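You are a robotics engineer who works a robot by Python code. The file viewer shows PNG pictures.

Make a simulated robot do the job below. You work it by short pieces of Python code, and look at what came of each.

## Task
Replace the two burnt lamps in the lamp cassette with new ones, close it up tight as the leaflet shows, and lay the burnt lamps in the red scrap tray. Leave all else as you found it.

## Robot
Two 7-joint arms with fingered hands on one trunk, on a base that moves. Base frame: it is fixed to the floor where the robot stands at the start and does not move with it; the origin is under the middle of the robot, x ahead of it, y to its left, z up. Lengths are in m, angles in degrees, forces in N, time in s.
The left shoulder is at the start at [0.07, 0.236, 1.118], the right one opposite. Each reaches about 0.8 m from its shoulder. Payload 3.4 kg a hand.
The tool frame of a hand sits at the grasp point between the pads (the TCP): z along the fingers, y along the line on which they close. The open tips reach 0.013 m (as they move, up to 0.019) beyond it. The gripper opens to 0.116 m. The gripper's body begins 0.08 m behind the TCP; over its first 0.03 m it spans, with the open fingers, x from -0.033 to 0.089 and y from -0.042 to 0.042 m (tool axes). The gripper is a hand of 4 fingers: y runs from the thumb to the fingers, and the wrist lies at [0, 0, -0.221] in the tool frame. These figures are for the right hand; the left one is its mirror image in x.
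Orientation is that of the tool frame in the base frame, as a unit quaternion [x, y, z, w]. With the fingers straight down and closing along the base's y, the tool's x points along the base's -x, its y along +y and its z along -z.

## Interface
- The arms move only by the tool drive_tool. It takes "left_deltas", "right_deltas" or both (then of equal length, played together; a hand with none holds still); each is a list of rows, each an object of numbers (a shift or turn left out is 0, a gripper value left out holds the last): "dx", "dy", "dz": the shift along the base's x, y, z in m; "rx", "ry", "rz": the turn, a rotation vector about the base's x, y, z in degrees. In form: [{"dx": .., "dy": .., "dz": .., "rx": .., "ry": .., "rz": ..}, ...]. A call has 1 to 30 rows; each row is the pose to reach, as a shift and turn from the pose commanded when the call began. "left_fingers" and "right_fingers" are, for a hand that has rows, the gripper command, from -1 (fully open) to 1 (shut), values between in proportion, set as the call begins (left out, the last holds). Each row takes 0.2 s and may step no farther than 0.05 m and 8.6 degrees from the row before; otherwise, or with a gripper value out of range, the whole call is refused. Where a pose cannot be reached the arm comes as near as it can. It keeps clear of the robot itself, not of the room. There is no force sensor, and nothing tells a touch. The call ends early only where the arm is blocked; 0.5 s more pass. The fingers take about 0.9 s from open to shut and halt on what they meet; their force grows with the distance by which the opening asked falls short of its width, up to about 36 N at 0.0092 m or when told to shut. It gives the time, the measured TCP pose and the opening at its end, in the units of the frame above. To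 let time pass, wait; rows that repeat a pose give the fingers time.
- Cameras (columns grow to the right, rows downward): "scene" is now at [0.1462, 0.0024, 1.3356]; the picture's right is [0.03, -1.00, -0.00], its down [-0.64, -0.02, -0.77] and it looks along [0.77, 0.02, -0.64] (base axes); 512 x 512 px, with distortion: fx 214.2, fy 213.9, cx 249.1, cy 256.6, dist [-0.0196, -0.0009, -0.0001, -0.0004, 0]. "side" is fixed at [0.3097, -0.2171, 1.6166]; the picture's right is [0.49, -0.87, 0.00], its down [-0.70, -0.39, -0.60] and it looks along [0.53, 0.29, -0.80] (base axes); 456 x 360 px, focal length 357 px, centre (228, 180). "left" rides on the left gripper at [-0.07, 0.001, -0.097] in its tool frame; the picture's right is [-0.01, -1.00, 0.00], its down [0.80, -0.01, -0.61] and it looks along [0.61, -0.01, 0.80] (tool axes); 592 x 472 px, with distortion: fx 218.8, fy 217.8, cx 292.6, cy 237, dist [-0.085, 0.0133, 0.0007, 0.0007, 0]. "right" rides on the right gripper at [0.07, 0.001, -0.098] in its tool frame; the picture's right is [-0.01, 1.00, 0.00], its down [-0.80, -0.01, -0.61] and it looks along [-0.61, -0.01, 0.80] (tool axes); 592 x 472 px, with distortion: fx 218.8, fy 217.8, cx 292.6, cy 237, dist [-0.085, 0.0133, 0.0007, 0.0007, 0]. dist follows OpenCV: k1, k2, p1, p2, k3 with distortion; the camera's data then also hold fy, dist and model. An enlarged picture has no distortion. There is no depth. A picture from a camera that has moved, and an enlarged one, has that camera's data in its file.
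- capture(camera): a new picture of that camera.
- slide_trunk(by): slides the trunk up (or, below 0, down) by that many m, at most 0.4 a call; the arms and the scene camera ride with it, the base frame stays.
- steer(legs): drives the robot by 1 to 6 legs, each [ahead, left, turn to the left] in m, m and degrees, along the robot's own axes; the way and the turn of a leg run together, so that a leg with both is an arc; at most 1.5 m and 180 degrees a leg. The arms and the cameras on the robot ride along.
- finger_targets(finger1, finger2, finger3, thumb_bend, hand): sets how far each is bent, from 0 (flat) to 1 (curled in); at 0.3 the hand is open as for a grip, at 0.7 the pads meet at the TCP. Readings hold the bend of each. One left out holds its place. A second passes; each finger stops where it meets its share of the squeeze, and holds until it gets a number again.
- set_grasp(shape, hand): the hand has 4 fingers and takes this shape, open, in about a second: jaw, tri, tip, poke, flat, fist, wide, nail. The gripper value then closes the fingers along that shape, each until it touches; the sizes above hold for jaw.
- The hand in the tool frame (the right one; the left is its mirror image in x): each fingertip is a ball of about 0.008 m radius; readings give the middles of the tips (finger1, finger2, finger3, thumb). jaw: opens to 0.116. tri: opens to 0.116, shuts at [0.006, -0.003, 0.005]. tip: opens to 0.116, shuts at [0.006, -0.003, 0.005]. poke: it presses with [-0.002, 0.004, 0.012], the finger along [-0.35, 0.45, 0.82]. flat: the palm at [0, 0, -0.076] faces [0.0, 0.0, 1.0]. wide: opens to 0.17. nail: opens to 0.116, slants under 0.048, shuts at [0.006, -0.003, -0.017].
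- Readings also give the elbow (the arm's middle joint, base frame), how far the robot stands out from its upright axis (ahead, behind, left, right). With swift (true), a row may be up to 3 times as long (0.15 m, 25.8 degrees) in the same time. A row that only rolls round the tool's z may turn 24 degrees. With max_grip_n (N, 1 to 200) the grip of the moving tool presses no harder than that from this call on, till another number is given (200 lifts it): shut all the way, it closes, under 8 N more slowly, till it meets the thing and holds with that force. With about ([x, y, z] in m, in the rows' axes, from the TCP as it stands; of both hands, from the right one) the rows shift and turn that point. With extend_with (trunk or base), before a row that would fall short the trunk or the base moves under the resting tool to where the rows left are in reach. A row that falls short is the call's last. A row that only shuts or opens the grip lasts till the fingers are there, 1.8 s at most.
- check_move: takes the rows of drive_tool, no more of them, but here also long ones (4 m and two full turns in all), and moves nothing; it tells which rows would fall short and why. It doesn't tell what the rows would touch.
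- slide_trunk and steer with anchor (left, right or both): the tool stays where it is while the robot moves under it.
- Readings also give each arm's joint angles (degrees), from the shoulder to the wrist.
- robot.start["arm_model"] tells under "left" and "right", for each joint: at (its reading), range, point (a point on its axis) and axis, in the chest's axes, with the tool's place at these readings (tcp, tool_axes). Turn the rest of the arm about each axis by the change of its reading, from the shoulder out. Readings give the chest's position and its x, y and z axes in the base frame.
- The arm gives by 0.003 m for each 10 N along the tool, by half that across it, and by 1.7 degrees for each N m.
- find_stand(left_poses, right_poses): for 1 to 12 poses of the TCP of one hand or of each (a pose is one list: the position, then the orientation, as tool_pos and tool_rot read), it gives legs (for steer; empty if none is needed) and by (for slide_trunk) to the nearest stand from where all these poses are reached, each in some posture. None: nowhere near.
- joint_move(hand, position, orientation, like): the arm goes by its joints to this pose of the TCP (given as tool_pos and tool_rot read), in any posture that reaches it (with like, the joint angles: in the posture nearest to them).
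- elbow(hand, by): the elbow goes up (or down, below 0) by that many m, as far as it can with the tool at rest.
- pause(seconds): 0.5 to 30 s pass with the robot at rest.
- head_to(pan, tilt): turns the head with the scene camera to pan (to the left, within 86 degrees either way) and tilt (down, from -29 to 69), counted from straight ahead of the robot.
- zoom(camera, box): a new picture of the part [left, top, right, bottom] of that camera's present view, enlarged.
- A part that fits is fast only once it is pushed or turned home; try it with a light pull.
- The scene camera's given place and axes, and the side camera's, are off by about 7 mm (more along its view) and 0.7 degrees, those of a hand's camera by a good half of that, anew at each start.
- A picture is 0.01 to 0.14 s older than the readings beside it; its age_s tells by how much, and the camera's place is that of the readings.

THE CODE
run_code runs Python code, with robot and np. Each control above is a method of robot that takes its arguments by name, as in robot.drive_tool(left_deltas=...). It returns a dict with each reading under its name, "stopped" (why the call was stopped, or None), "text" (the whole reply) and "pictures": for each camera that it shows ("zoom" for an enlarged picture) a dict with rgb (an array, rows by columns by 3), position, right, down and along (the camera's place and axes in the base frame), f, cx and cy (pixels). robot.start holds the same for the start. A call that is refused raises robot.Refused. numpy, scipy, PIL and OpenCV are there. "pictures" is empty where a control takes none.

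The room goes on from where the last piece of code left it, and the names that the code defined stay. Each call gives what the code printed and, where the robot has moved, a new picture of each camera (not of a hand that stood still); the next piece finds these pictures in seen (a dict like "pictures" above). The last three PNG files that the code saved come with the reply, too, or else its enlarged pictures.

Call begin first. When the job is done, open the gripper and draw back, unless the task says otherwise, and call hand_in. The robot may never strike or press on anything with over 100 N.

Request:
begin()

```text
The code runs in /workdir/runs/start0.
time_s: 0.0
left_tool_pos: [0.5278, 0.2115, 1.0496]
left_tool_rot: [0.0, 1.0, 0.0, -0.001]
left_opening: 0.1159
left_shape: jaw
left_bend: [0.3, 0.3, 0.3, 0.3]
left_fingertips: [[-0.0196, 0.0656, 0.0056], [0.0195, 0.0662, 0.0048], [0.019, -0.0656, 0.0043], [-0.0187, -0.0658, 0.0055]]
left_joint angles: [93.4, 36.6, -66.7, 79.5, -92.0, 115.3, -47.0]
left_elbow: [0.3045, 0.3788, 1.1439]
right_tool_pos: [0.5224, -0.2255, 1.0427]
right_tool_rot: [0.0, 1.0, 0.0, 0.0]
right_opening: 0.116
right_shape: jaw
right_bend: [0.3, 0.3, 0.3, 0.3]
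right_fingertips: [[0.0188, 0.066, 0.0047], [-0.0189, 0.0661, 0.0049], [-0.0193, -0.0654, 0.0053], [0.0197, -0.0657, 0.0048]]
right_joint angles: [91.6, 39.5, -65.5, 82.4, 87.6, -115.3, -47.4]
right_elbow: [0.2949, -0.3894, 1.1352]
trunk travel left (down, up): [-0.625, 0.315]
robot x, y, heading: [-0.0027, 0.0004, -0.2]
stands out: [0.624, 0.263, 0.453, 0.465]
chest position: [0.0043, -0.0003, 1.1197]
chest axes: [[1.0, 0.0, -0.0033], [0.0, 1.0, 0.0001], [0.0033, -0.0001, 1.0]]
head pan, tilt: [1.5, 39.2]
at 0 s; pictures: scene, right, left, side
```

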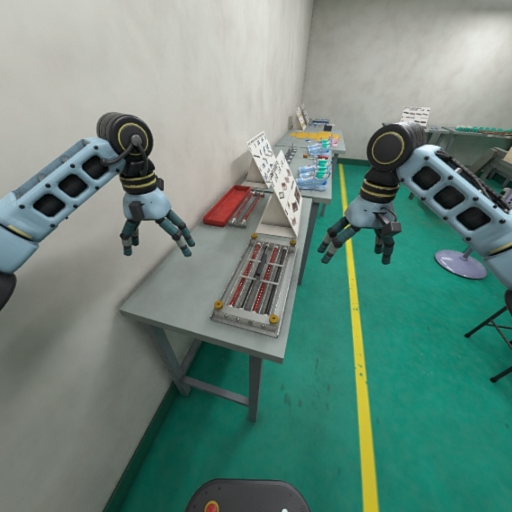

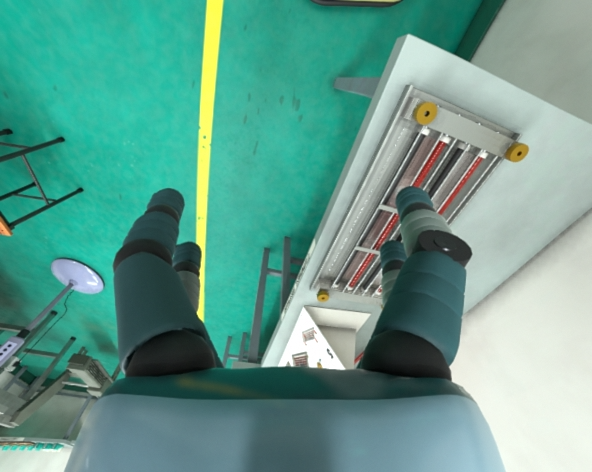

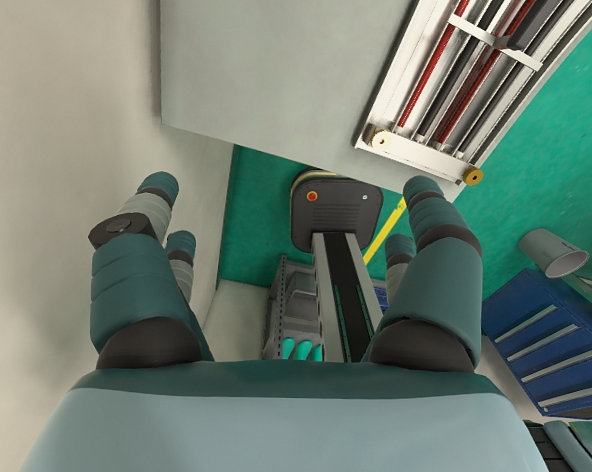

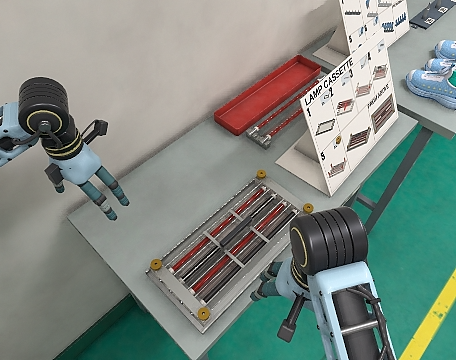

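```python
r=robot.zoom(camera="side", box=[290,40,410,200])
r=robot.zoom(camera="side", box=[140,160,320,340])
r=robot.zoom(camera="side", box=[205,45,335,165])
print(r['text'])
print(robot.start.keys())
print(robot.start['arm_model'])
```

```text
3.00 times; it has an f, cx and cy of its own
dict_keys(['stopped', 'text', 'time_s', 'left_tool_pos', 'left_tool_rot', 'left_opening', 'left_shape', 'left_bend', 'left_fingertips', 'left_joint angles', 'left_elbow', 'right_tool_pos', 'right_tool_rot', 'right_opening', 'right_shape', 'right_bend', 'right_fingertips', 'right_joint angles', 'right_elbow', 'trunk travel left (down, up)', 'robot x, y, heading', 'stands out', 'chest position', 'chest axes', 'head pan, tilt', 'pictures', 'arm_model'])
{'left': {'at': [93.4, 36.62, -66.72, 79.55, -92.04, 115.28, -46.98], 'range': [[-66.0, 170.0], [-23.0, 147.0], [-147.0, 147.0], [2.0, 144.0], [-164.0, 164.0], [-115.0, 115.0], [-172.0, 172.0]], 'point': [[0.0663, 0.1693, 0.0003], [0.0663, 0.2362, 0.0003], [0.132, 0.2851, 0.0044], [0.3003, 0.3782, 0.0263], [0.3842, 0.3389, 0.0673], [0.5201, 0.2116, 0.1563], [0.5204, 0.2116, 0.1013]], 'axis': [[0.0, -1.0, 0.0001], [-0.0626, 0.0001, 0.998], [-0.801, -0.5965, -0.0502], [0.2928, -0.3173, -0.902], [-0.6588, 0.6168, -0.4308], [0.6822, 0.7312, 0.0038], [-0.0056, 0.0, 1.0]], 'slides': [False, False, False, False, False, False, False], 'tcp': [0.5214, 0.2116, -0.0652], 'tool_axes': [[-1.0, -0.0001, -0.0056], [-0.0001, 1.0, 0.0], [0.0056, 0.0, -1.0]]}, 'right': {'at': [91.56, 39.48, -65.54, 82.42, 87.59, -115.29, -47.4], 'range': [[-66.0, 170.0], [-23.0, 147.0], [-147.0, 147.0], [2.0, 144.0], [-164.0, 164.0], [-115.0, 115.0], [-172.0, 172.0]], 'point': [[0.0663, -0.1691, 0.0003], [0.0663, -0.236, 0.0003], [0.1296, -0.2882, 0.0023], [0.2935, -0.3898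, 0.0191], [0.3776, -0.351, 0.06], [0.5144, -0.2246, 0.1489], [0.5147, -0.2246, 0.0939]], 'axis': [[0.0, -1.0, 0.0001], [0.0305, -0.0001, -0.9995], [0.7715, -0.6358, 0.0236], [-0.2909, -0.3195, 0.9018], [0.6627, 0.6126, 0.4308], [0.6773, -0.7357, 0.0044], [0.0059, -0.0005, -1.0]], 'slides': [False, False, False, False, False, False, False], 'tcp': [0.5157, -0.2247, -0.0725], 'tool_axes': [[-1.0, -0.0006, -0.0059], [-0.0006, 1.0, -0.0005], [0.0059, -0.0005, -1.0]]}}
at 0 s; pictures: 002_zoom.png, 003_zoom.png, 004_zoom.png
```

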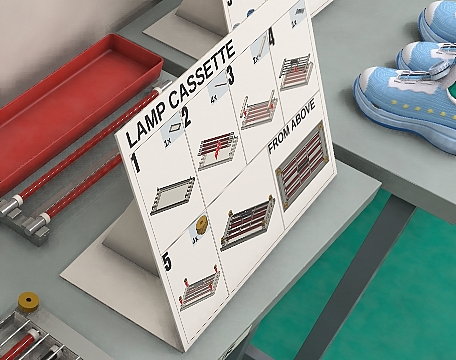

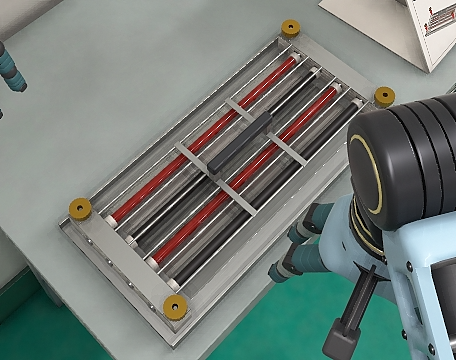

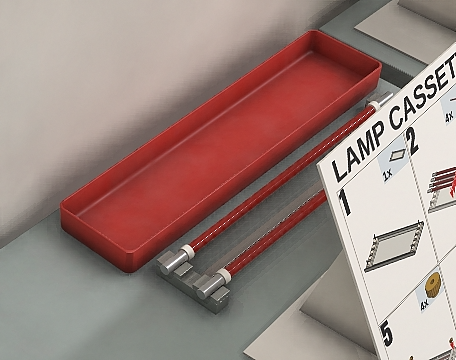

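```python
import cv2, json
from PIL import Image
from scipy.spatial.transform import Rotation as Rot
np.set_printoptions(precision=4, suppress=True, linewidth=160)
P0=robot.start['pictures']
for k,v in P0.items():
    print(k,{a:(b if a!='rgb' else b.shape) for a,b in v.items()})
def ray(p,u,v):
    K=np.array([[p['f'],0,p['cx']],[0,p.get('fy',p['f']),p['cy']],[0,0,1.]])
    d=p.get('dist',None)
    if d is not None:
        xy=cv2.undistortPointsIter(np.array([[[u,v]]],float),K,np.array(d,float),None,None,(cv2.TERM_CRITERIA_COUNT|cv2.TERM_CRITERIA_EPS,50,1e-9))[0,0]
    else:
        xy=[(u-K[0,2])/K[0,0],(v-K[1,2])/K[1,1]]
    r=xy[0]*np.array(p['right'])+xy[1]*np.array(p['down'])+np.array(p['along'])
    return np.array(p['position'],float), r/np.linalg.norm(r)
def proj(p,X):
    X=np.atleast_2d(np.array(X,float))-np.array(p['position'])
    c=np.stack([X@np.array(p['right']),X@np.array(p['down']),X@np.array(p['along'])],1)
    K=np.array([[p['f'],0,p['cx']],[0,p.get('fy',p['f']),p['cy']],[0,0,1.]])
    d=np.array(p.get('dist',[0,0,0,0,0]) or [0,0,0,0,0],float)
    return cv2.projectPoints(c,np.zeros(3),np.zeros(3),K,d)[0][:,0]
def onz(p,u,v,z):
    o,r=ray(p,u,v); return o+r*(z-o[2])/r[2]
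def tri(*obs):
    A=np.zeros((3,3));b=np.zeros(3);rs=[]
    for p,u,v in obs:
        o,r=ray(p,u,v);M=np.eye(3)-np.outer(r,r);A+=M;b+=M@o;rs.append((o,M))
    X=np.linalg.solve(A,b)
    return X,np.array([np.linalg.norm(M@(X-o)) for o,M in rs])
print(tri((P0['scene'],219,304),(P0['right'],517,152),(P0['left'],378,137),(P0['side'],156,264)))
print(tri((P0['scene'],274,318),(P0['right'],426,112),(P0['left'],473,176),(P0['side'],204,313)))
print(tri((P0['scene'],293,241),(P0['right'],323,296),(P0['side'],308,208)))
print(tri((P0['scene'],254,236),(P0['side'],261,174)))
print('table corners')
print(tri((P0['scene'],120,309),(P0['left'],162,122),(P0['side'],68,215)))
print(tri((P0['scene'],283,358),(P0['right'],408,34)))
```

```text
scene {'position': array([0.1462, 0.0024, 1.3356]), 'right': array([ 0.0265, -0.9996, -0.0002]), 'down': array([-0.635 , -0.0167, -0.7723]), 'along': array([ 0.772 ,  0.0205, -0.6353]), 'f': 214.2, 'cx': 249.1, 'cy': 256.6, 'fy': 213.9, 'dist': array([-0.0196, -0.0009, -0.0001, -0.0004,  0.    ]), 'model': 'radial', 'age_s': 0.021, 'rgb': (512, 512, 3)}
right {'position': array([ 0.453 , -0.2226,  1.1387]), 'right': array([ 0.0088,  1.    , -0.0015]), 'down': array([ 0.7953, -0.0061,  0.6061]), 'along': array([ 0.6061, -0.0065, -0.7954]), 'f': 218.8, 'cx': 292.6, 'cy': 237.0, 'fy': 217.8, 'dist': array([-0.085 ,  0.0133,  0.0007,  0.0007,  0.    ]), 'model': 'radial', 'age_s': 0.021, 'rgb': (472, 592, 3)}
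left {'position': array([0.5989, 0.212 , 1.1466]), 'right': array([ 0.0099, -1.    ,  0.0006]), 'down': array([-0.7948, -0.0074,  0.6068]), 'along': array([-0.6067, -0.0064, -0.7948]), 'f': 218.8, 'cx': 292.6, 'cy': 237.0, 'fy': 217.8, 'dist': array([-0.085 ,  0.0133,  0.0007,  0.0007,  0.    ]), 'model': 'radial', 'age_s': 0.035, 'rgb': (472, 592, 3)}
side {'position': array([ 0.3097, -0.2171,  1.6166]), 'right': array([ 0.4852, -0.8744,  0.    ]), 'down': array([-0.6962, -0.3863, -0.605 ]), 'along': array([ 0.529 ,  0.2936, -0.7962]), 'f': 357.3, 'cx': 228.0, 'cy': 180.0, 'age_s': 0.075, 'rgb': (360, 456, 3)}
(array([0.5323, 0.0978, 0.8381]), array([0.0017, 0.002 , 0.0026, 0.0008]))
(array([ 0.487 , -0.0587,  0.8443]), array([0.0035, 0.0023, 0.0023, 0.0022]))
(array([ 0.8501, -0.1562,  0.8372]), array([0.0034, 0.0035, 0.0021]))
(array([0.8936, 0.0017, 0.8328]), array([0.0001, 0.0001]))
table corners
(array([0.5455, 0.4145, 0.7848]), array([0.0032, 0.0014, 0.0021]))
(array([ 0.4029, -0.0785,  0.7892]), array([0.0015, 0.0015]))
at 0 s; pictures: none, as the robot has not moved
```

```python
ims=[]
for pan,tilt in [(-45,45),(-86,45),(-20,65)]:
    r=robot.head_to(pan=pan,tilt=tilt)
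    p=r['pictures']['scene']; ims.append(p)
    Image.fromarray(p['rgb']).save(f'look{len(ims)}.png')
print(r['text'])
```

```text
Traceback (most recent call last):
  File "code3", line 5, in <module>
    p=r['pictures']['scene']; ims.append(p)
      ~~~~~~~~~~~~~^^^^^^^^^
KeyError: 'scene'
at 2 s; pictures: scene, side
```

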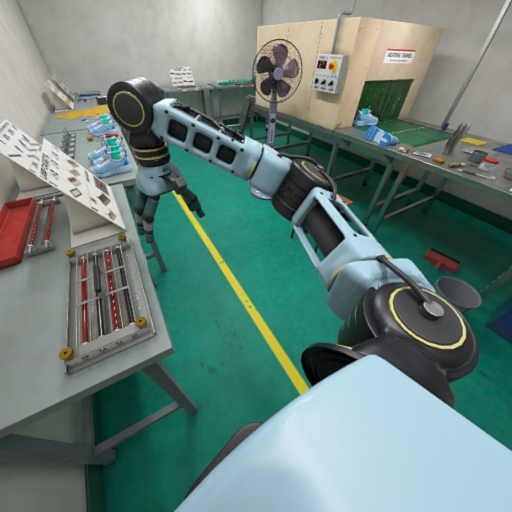

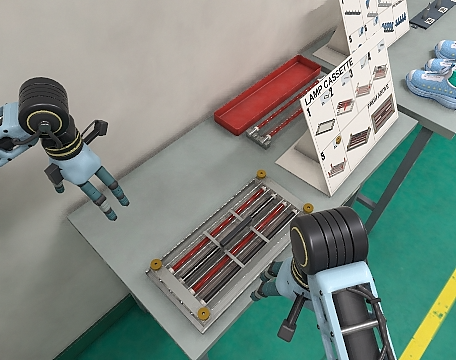

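```python
def cap(c): return robot.capture(camera=c)['pictures'][c]
ims=[]
for pan,tilt in [(-86,35),(-15,60),(-25,35)]:
    r=robot.head_to(pan=pan,tilt=tilt)
    p=cap('scene'); ims.append(p)
    Image.fromarray(p['rgb']).resize((1024,1024),Image.BICUBIC).save(f'look{len(ims)}.png')
print(r['text'])
print('stool',onz(P0['scene'],465,337,0),onz(P0['scene'],491,381,0),'fan',onz(P0['scene'],460,265,0.02),onz(P0['scene'],435,260,0.02))
print('line',onz(P0['scene'],371,511,0),onz(P0['scene'],341,168,0))
print('leg',onz(P0['scene'],252,420,0))
```

```text
time_s: 6.1
left_tool_pos: [0.5274, 0.2114, 1.0494]
left_tool_rot: [0.0, 1.0, 0.0, -0.001]
left_opening: 0.1159
left_shape: jaw
left_bend: [0.3, 0.3, 0.3, 0.3]
left_fingertips: [[-0.0196, 0.0656, 0.0056], [0.0195, 0.0662, 0.0048], [0.019, -0.0656, 0.0043], [-0.0187, -0.0658, 0.0055]]
left_joint angles: [93.4, 36.6, -66.7, 79.6, -92.0, 115.3, -46.9]
left_elbow: [0.3045, 0.3788, 1.1439]
right_tool_pos: [0.5225, -0.2258, 1.0426]
right_tool_rot: [0.0, 1.0, 0.0, -0.001]
right_opening: 0.116
right_shape: jaw
right_bend: [0.3, 0.3, 0.3, 0.3]
right_fingertips: [[0.0188, 0.066, 0.0047], [-0.0189, 0.0661, 0.0049], [-0.0193, -0.0654, 0.0053], [0.0197, -0.0657, 0.0048]]
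right_joint angles: [91.5, 39.5, -65.5, 82.3, 87.6, -115.3, -47.5]
right_elbow: [0.2949, -0.3894, 1.1352]
trunk travel left (down, up): [-0.625, 0.315]
robot x, y, heading: [-0.0027, 0.0004, -0.2]
stands out: [0.624, 0.263, 0.453, 0.465]
chest position: [0.0043, -0.0003, 1.1197]
chest axes: [[1.0, 0.0, -0.0033], [0.0, 1.0, 0.0001], [0.0033, -0.0001, 1.0]]
head pan, tilt: [-25.0, 35.1]
stool [ 0.939  -1.4582  0.    ] [ 0.6539 -1.4074  0.    ] fan [ 1.6721 -1.9447  0.02  ] [ 1.7401 -1.748   0.02  ]
line [ 0.1463 -0.4957  0.    ] [ 4.6183 -1.7241  0.    ]
leg [ 0.4509 -0.0045  0.    ]
at 6 s; pictures: scene, side, look1.png, look2.png, look3.png
```

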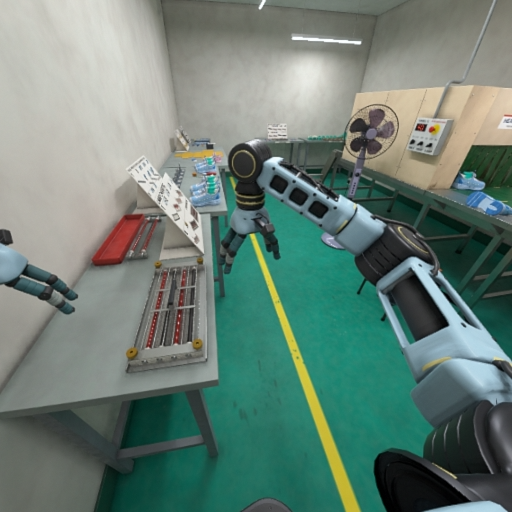

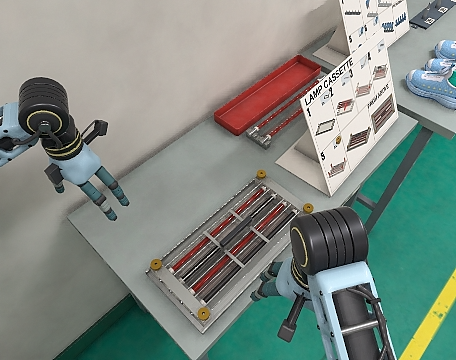

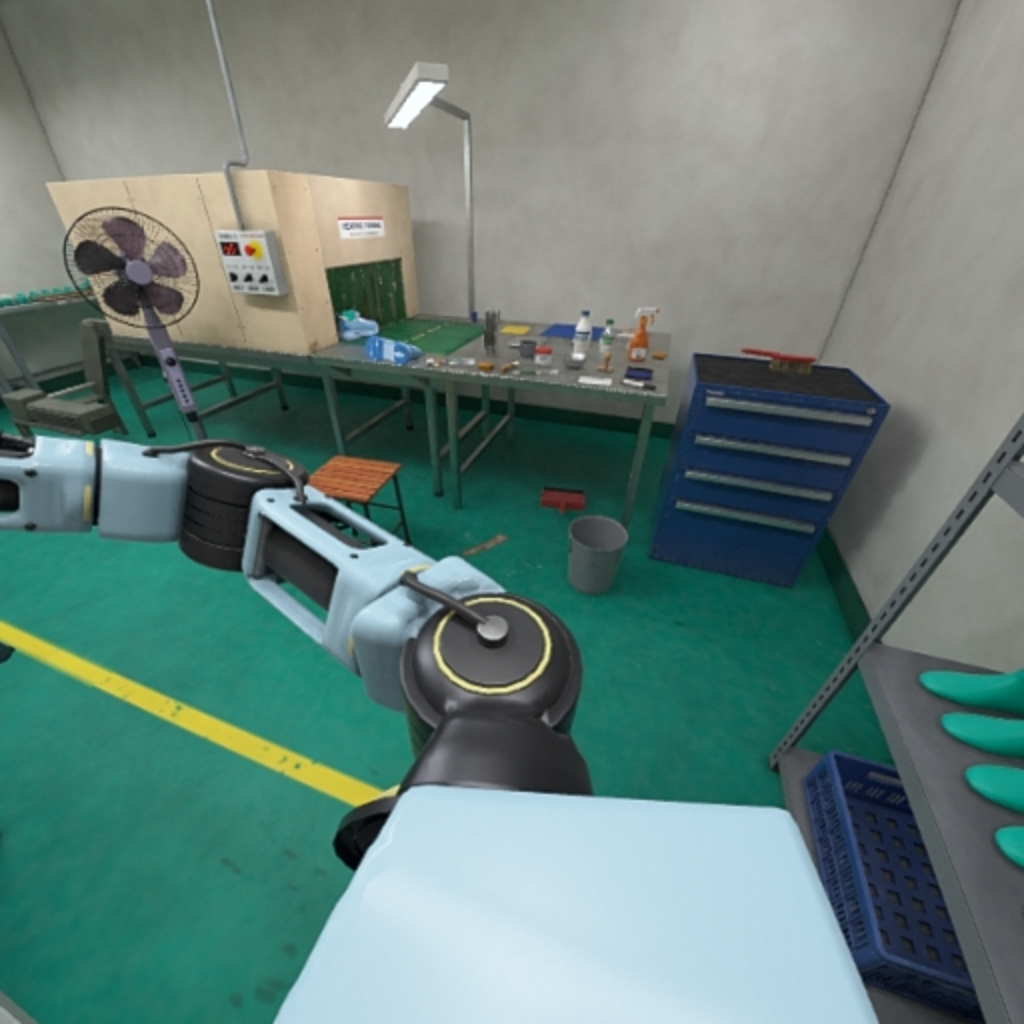

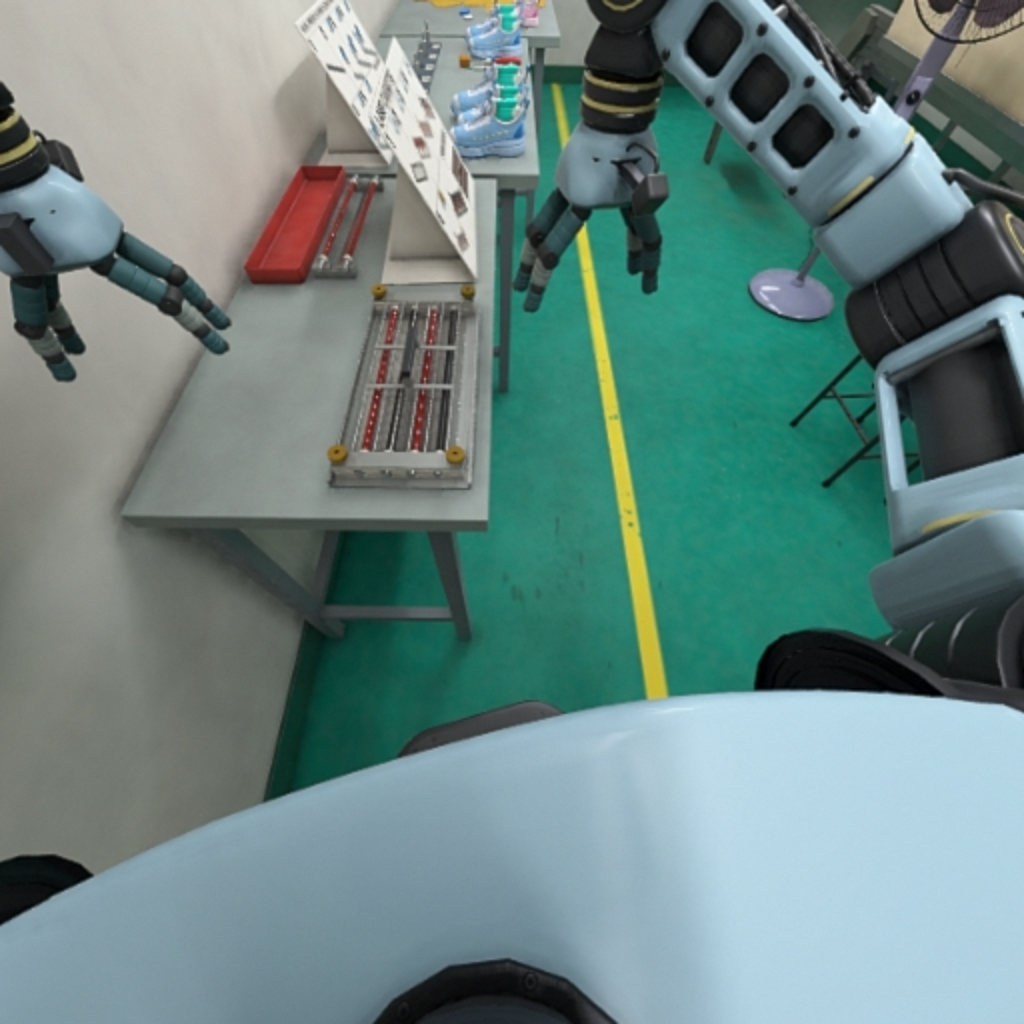

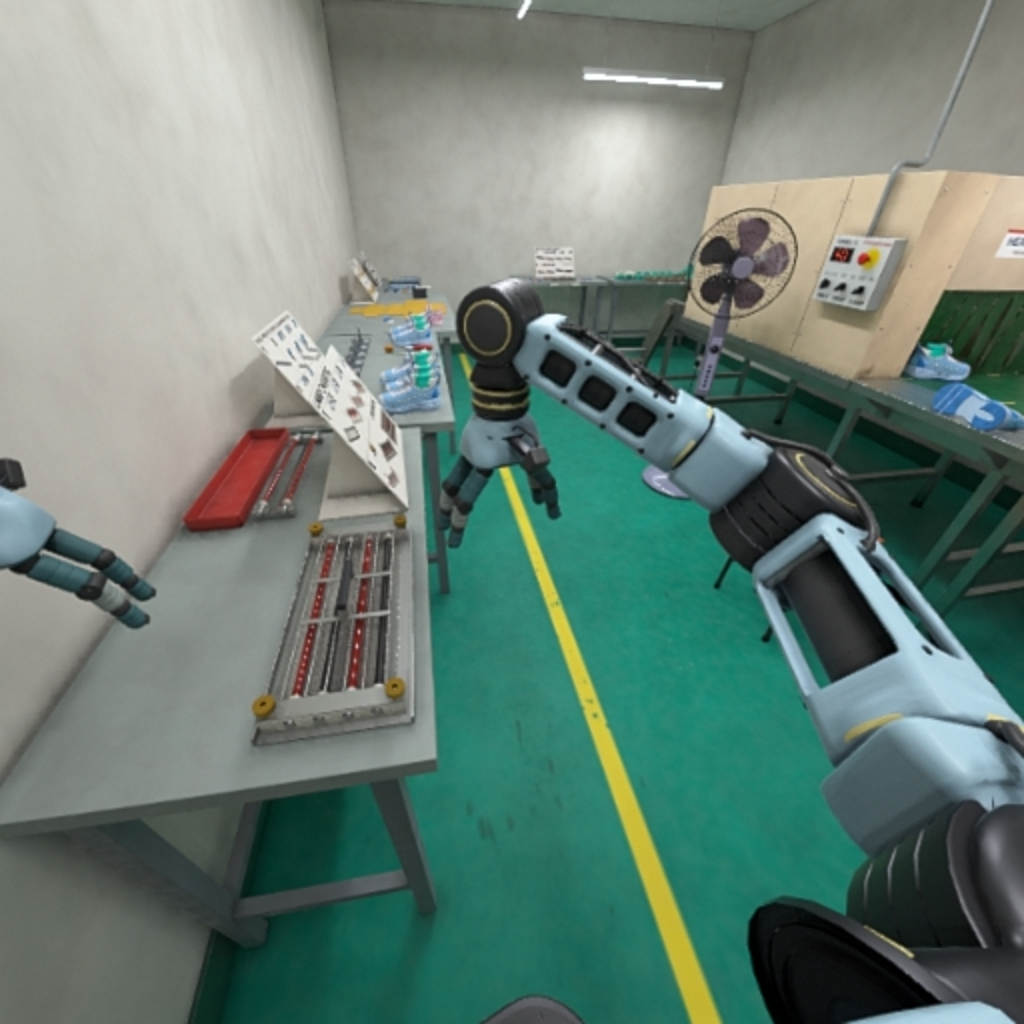

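```python
print('shelf post',onz(ims[0],775/2,768/2,0))
print('leaflet top',tri((ims[1],392/2,38/2),(P0['side'],384,40)) , tri((ims[1],378/2,146/2),(P0['side'],301,99)))
r=robot.slide_trunk(by=0.15)
r=robot.steer(legs=[[0.08,-0.62,0],[0.52,-0.10,0],[0,0,74.9]])
print(r['text'])
robot.head_to(pan=0,tilt=45)
```

```text
shelf post [-0.7264 -0.7435  0.    ]
leaflet top (array([ 1.3287, -0.1412,  1.0612]), array([0.0138, 0.0138])) (array([ 1.0251, -0.042 ,  1.009 ]), array([0.0116, 0.0116]))
time_s: 18.7
left_tool_pos: [0.5244, -0.1497, 1.1993]
left_tool_rot: [-0.614, 0.789, -0.001, -0.001]
left_opening: 0.1159
left_shape: jaw
left_bend: [0.3, 0.3, 0.3, 0.3]
left_fingertips: [[-0.0196, 0.0656, 0.0056], [0.0195, 0.0662, 0.0048], [0.019, -0.0656, 0.0043], [-0.0187, -0.0658, 0.0055]]
left_joint angles: [92.8, 36.6, -66.1, 79.8, -92.5, 115.4, -46.9]
left_elbow: [0.3102, -0.3264, 1.2953]
right_tool_pos: [0.9471, -0.2611, 1.1928]
right_tool_rot: [-0.614, 0.789, -0.001, -0.001]
right_opening: 0.116
right_shape: jaw
right_bend: [0.3, 0.3, 0.3, 0.3]
right_fingertips: [[0.0188, 0.066, 0.0047], [-0.0189, 0.0661, 0.0049], [-0.0193, -0.0654, 0.0053], [0.0197, -0.0657, 0.0048]]
right_joint angles: [91.1, 39.5, -65.3, 82.6, 87.4, -115.3, -47.3]
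right_elbow: [1.0501, -0.5224, 1.2889]
trunk travel left (down, up): [-0.777, 0.163]
robot x, y, heading: [0.6045, -0.7094, 75.6]
stands out: [0.624, 0.263, 0.454, 0.464]
chest position: [0.6012, -0.709, 1.2697]
chest axes: [[0.2462, 0.9692, -0.0034], [-0.9692, 0.2462, -0.0006], [0.0002, 0.0034, 1.0]]
head pan, tilt: [-25.0, 35.1]
at 20 s; pictures: scene, right, left, side
```

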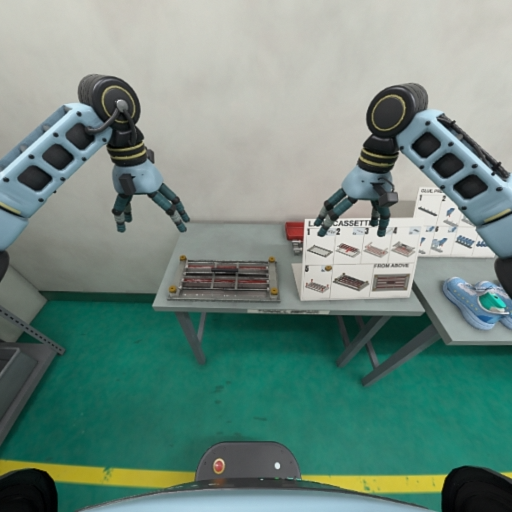

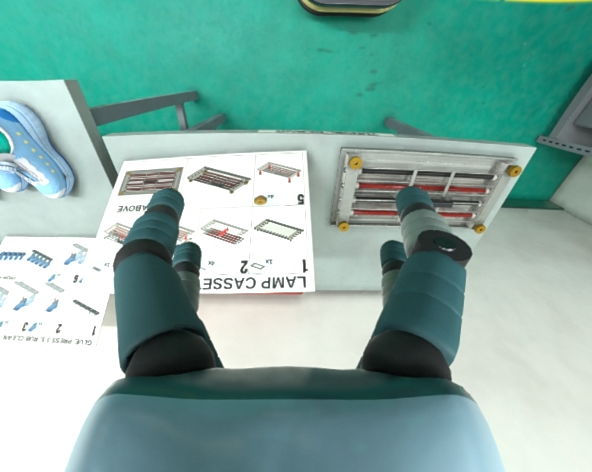

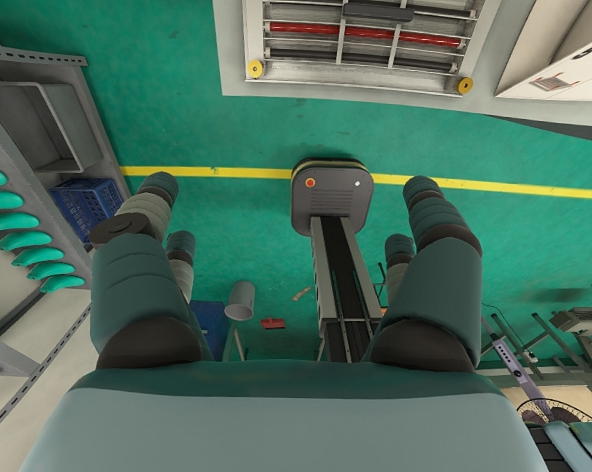

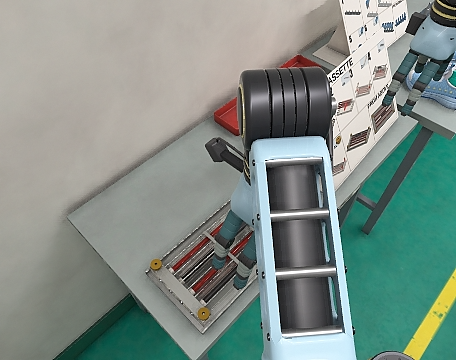

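```python
def zm(c,box): return robot.zoom(camera=c,box=[int(b) for b in box])['pictures']['zoom']
a=zm('scene',[298,205,418,305]); b=zm('scene',[235,285,325,335]); c=zm('scene',[160,225,290,325])
for i,p in enumerate([a,b,c]):
    print(p['rgb'].shape,p['f'])
    Image.fromarray(p['rgb']).resize((1024,1024),Image.BICUBIC).save(f'z{i}.png')
```

```text
(512, 512, 3) 894.8
(512, 512, 3) 1211.4
(512, 512, 3) 839.8
at 20 s; pictures: z0.png, z1.png, z2.png
```

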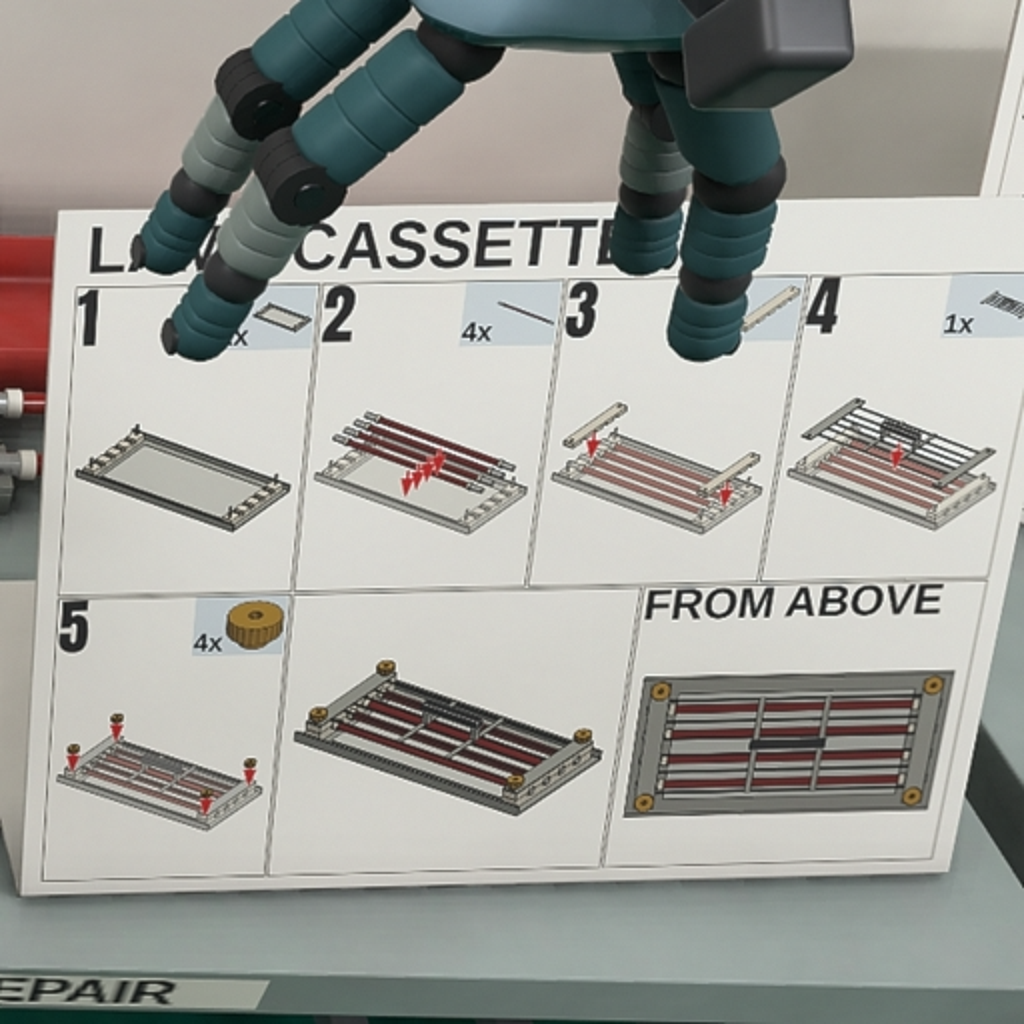

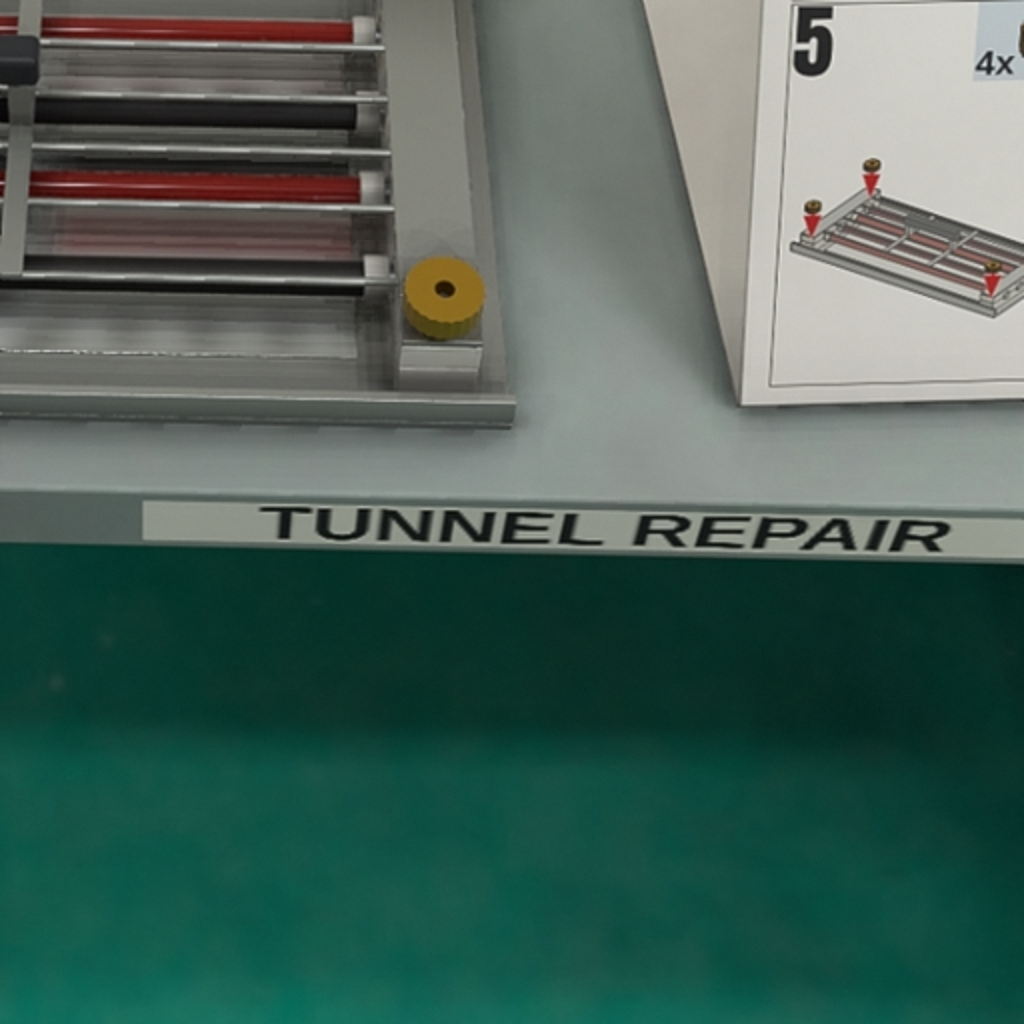

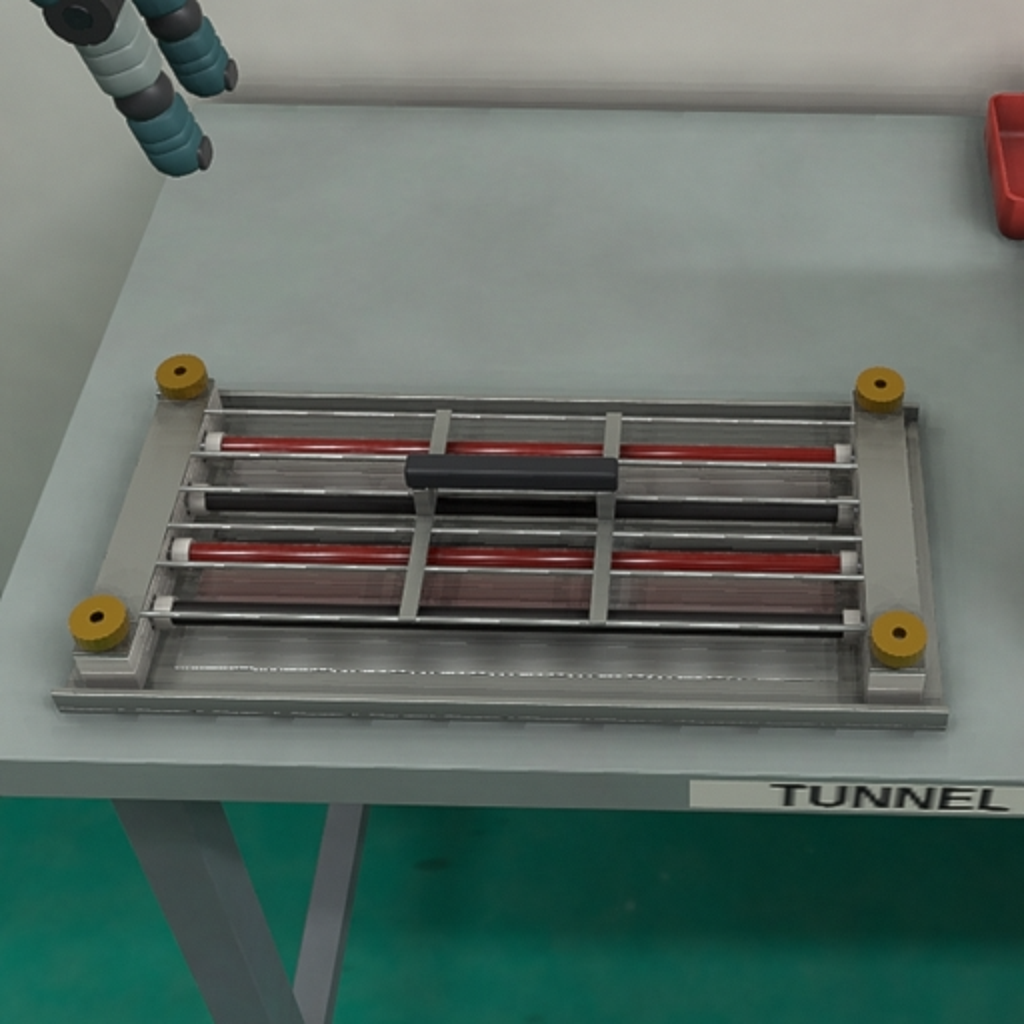

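```python
a=zm('scene',[303,232,363,278]); b=zm('scene',[360,225,422,275]); c=zm('scene',[328,262,416,300])
for i,p in enumerate([a,b,c]):
    print(p['rgb'].shape,p['f'])
    Image.fromarray(p['rgb']).resize((1024,1024),Image.BICUBIC).save(f'z{i}.png')
```

```text
(512, 512, 3) 1808.2
(512, 512, 3) 1713.8
(512, 512, 3) 1216.3
at 20 s; pictures: z0.png, z1.png, z2.png
```

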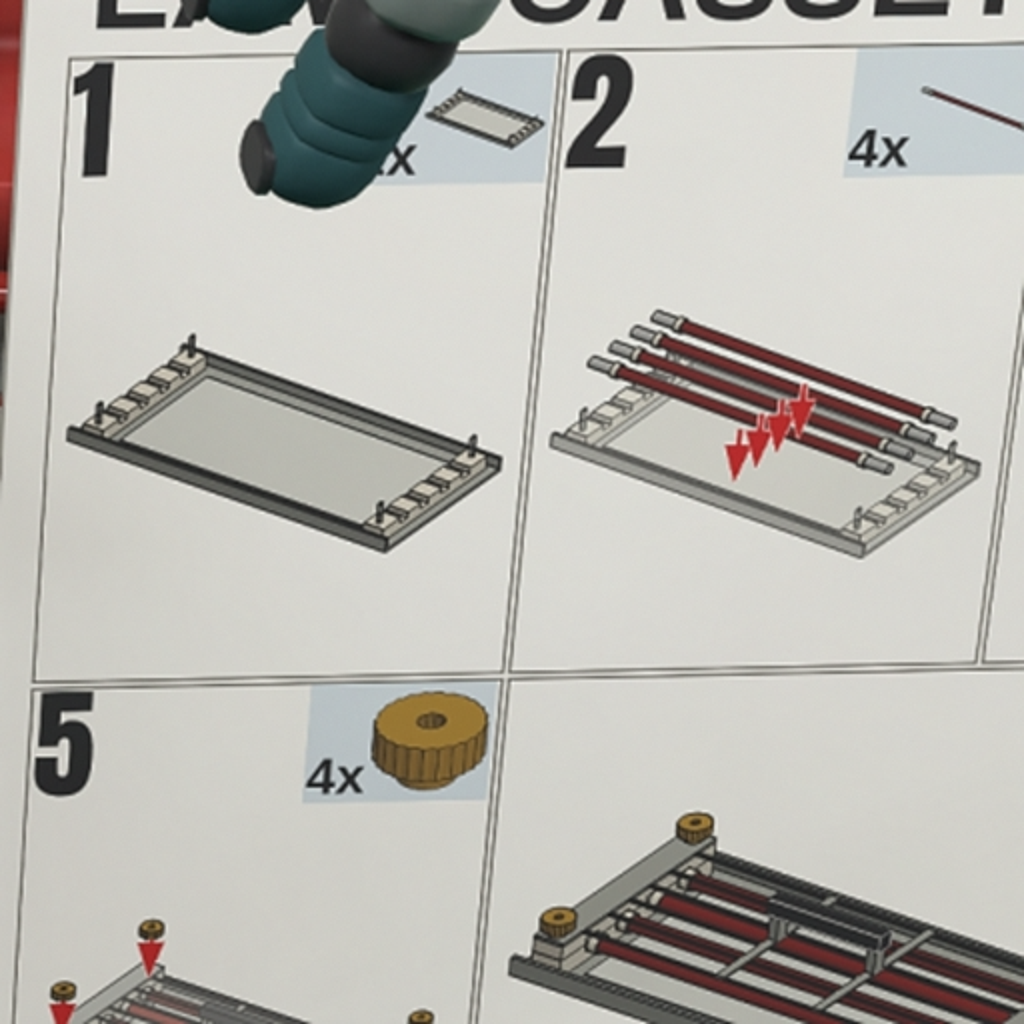

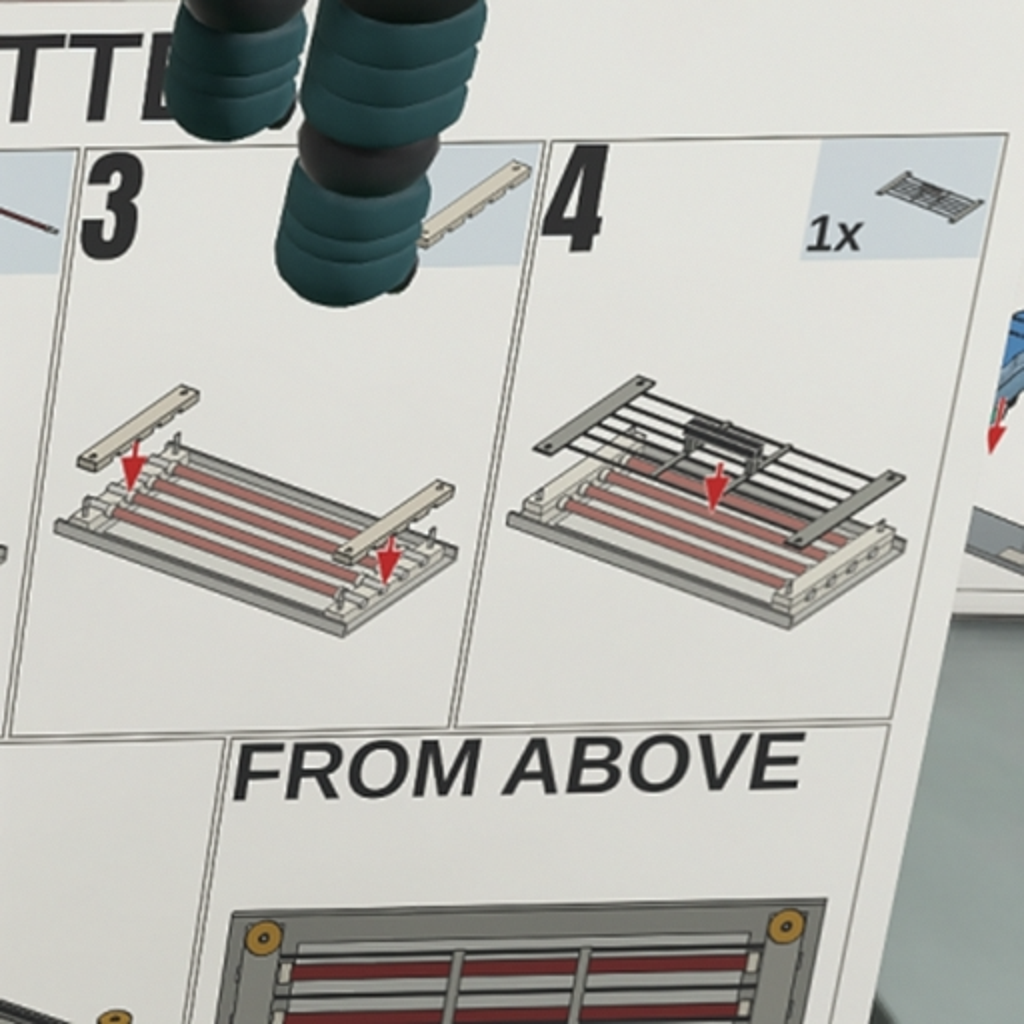

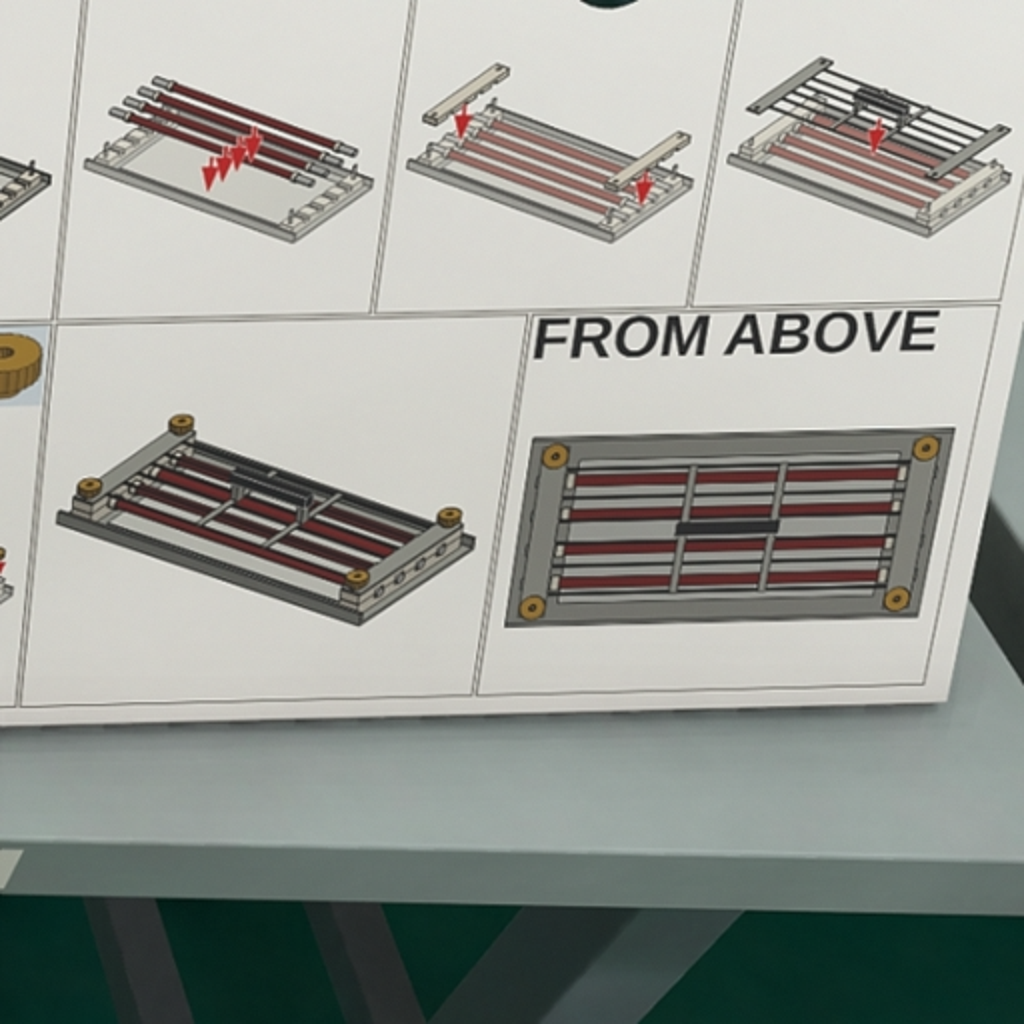

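```python
TH=np.radians(-15.3); O=np.array([0.403,-0.0785,0.])
RT=Rot.from_euler('z',TH).as_matrix()
def B(p): return O+RT@np.array(p,float)      # table -> base
def T(p): return RT.T@(np.array(p,float)-O)  # base -> table
AM=robot.start['arm_model']
def fk(hand,q,st=None):
    m=AM[hand]; R=np.eye(3); t=np.zeros(3); pts=[]; axs=[]
    for i in range(7):
        p=R@np.array(m['point'][i])+t; a=R@np.array(m['axis'][i]); a/=np.linalg.norm(a)
        pts.append(p); axs.append(a)
        Ri=Rot.from_rotvec(a*np.radians(q[i]-m['at'][i])).as_matrix()
        R=Ri@R; t=Ri@(t-p)+p
    tcp=R@np.array(m['tcp'])+t; Rt=R@np.array(m['tool_axes']).T
    pts=np.array(pts+[tcp]); axs=np.array(axs)
    if st is not None:
        C=np.array(st['chest axes']).T; c=np.array(st['chest position'])
        pts=pts@C.T+c; Rt=C@Rt; axs=axs@C.T
    return pts,Rt,axs
S=robot.pause(seconds=0.5)
print({k:v for k,v in S.items() if k not in('text','pictures')})
print(fk('right',S['right_joint angles'],S)[0])
sc=seen['scene']; rc=seen['right']; lc=seen['left']
for nm,obs in dict(
  nutFL=[(sc,173,290),(rc,514,171),(lc,256,68)],
  nutFR=[(sc,274,291),(rc,356,163),(lc,465,86)],
  nutBL=[(sc,183,258),(rc,480,229)],
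  nutBR=[(sc,272,259),(rc,344,227)],
  leafTL=[(sc,305,219),(rc,315,291),(P0['side'],301,99)],
  leafBL=[(sc,301,300),(rc,307,150),(P0['side'],331,196)],
  leafTR=[(sc,421,217),(P0['side'],384,40)],
  leafBR=[(sc,409,297),(rc,124,160),(P0['side'],398,117)],
  tabFL=[(sc,153,306),(rc,535,147),(lc,222,94)],
  tabFR=[(sc,424,310),(rc,101,137)]).items():
    X,e=tri(*obs); print(nm,T(X),e)
for nm,(u,v,z) in dict(trayFL=(237,131,0.815),trayBL=(214,114,0.815),trayBR=(299,55,0.815),trayFR=(321,67,0.815),l1=(248,133,0.81),l2=(261,141,0.81),stBL=(274,162,0.787)).items():
    print(nm,T(onz(P0['side'],u,v,z)))
```

```text
{'stopped': None, 'time_s': 20.5, 'left_tool_pos': [0.5281, -0.1482, 1.2005], 'left_tool_rot': [-0.613, 0.79, -0.001, -0.001], 'left_opening': 0.1159, 'left_shape': 'jaw', 'left_bend': [0.3, 0.3, 0.3, 0.3], 'left_fingertips': [[-0.0196, 0.0656, 0.0056], [0.0195, 0.0662, 0.0048], [0.019, -0.0656, 0.0043], [-0.0187, -0.0658, 0.0055]], 'left_joint angles': [92.8, 36.6, -66.2, 79.8, -92.5, 115.4, -46.9], 'left_elbow': [0.3077, -0.3251, 1.2913], 'right_tool_pos': [0.9482, -0.2631, 1.1921], 'right_tool_rot': [-0.614, 0.789, -0.001, -0.001], 'right_opening': 0.116, 'right_shape': 'jaw', 'right_bend': [0.3, 0.3, 0.3, 0.3], 'right_fingertips': [[0.0188, 0.066, 0.0047], [-0.0189, 0.0661, 0.0049], [-0.0193, -0.0654, 0.0053], [0.0197, -0.0657, 0.0048]], 'right_joint angles': [91.1, 39.5, -65.3, 82.6, 87.4, -115.3, -47.3], 'right_elbow': [1.0501, -0.5224, 1.2889], 'trunk travel left (down, up)': [-0.777, 0.163], 'robot x, y, heading': [0.6045, -0.7094, 75.6], 'stands out': [0.624, 0.263, 0.453, 0.465], 'chest position': [0.6022, -0.7098, 1.2703], 'chest axes': [[0.2474, 0.9689, -0.0034], [-0.9689, 0.2474, 0.0001], [0.0009, 0.0032, 1.0]], 'head pan, tilt': [0.1, 45.0]}
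[[ 0.7824 -0.6874  1.2704]
 [ 0.8473 -0.7039  1.2704]
 [ 0.9135 -0.6555  1.2716]
 [ 1.0526 -0.5218  1.2866]
 [ 1.0358 -0.4305  1.327 ]
 [ 0.9471 -0.2663  1.4151]
 [ 0.9471 -0.2663  1.3601]
 [ 0.9472 -0.2663  1.1937]]
nutFL [0.07   0.0458 0.835 ] [0.0038 0.0018 0.0039]
nutFR [0.442  0.0397 0.8466] [0.0053 0.0017 0.0039]
nutBL [0.0642 0.2116 0.8315] [0.0009 0.0009]
nutBR [0.4411 0.2106 0.8323] [0. 0.]
leafTL [0.535  0.1784 1.0626] [0.0037 0.0011 0.0028]
leafBL [0.5419 0.0276 0.8076] [0.0029 0.0012 0.0031]
leafTR [0.9046 0.1692 1.0706] [0.01 0.01]
leafBR [0.9575 0.0474 0.807 ] [0.006  0.006  0.0064]
tabFL [-0.0068  0.0031  0.7858] [0.0022 0.0011 0.0023]
tabFR [ 0.9819 -0.0112  0.8106] [0.0066 0.0066]
trayFL [0.5406 0.3824 0.815 ]
trayBL [0.5446 0.49   0.815 ]
trayBR [1.0037 0.4934 0.815 ]
trayFR [0.9999 0.3884 0.815 ]
l1 [0.5621 0.3549 0.81  ]
l2 [0.5646 0.3028 0.81  ]
stBL [0.544  0.2303 0.787 ]
at 21 s; pictures: scene, side
```

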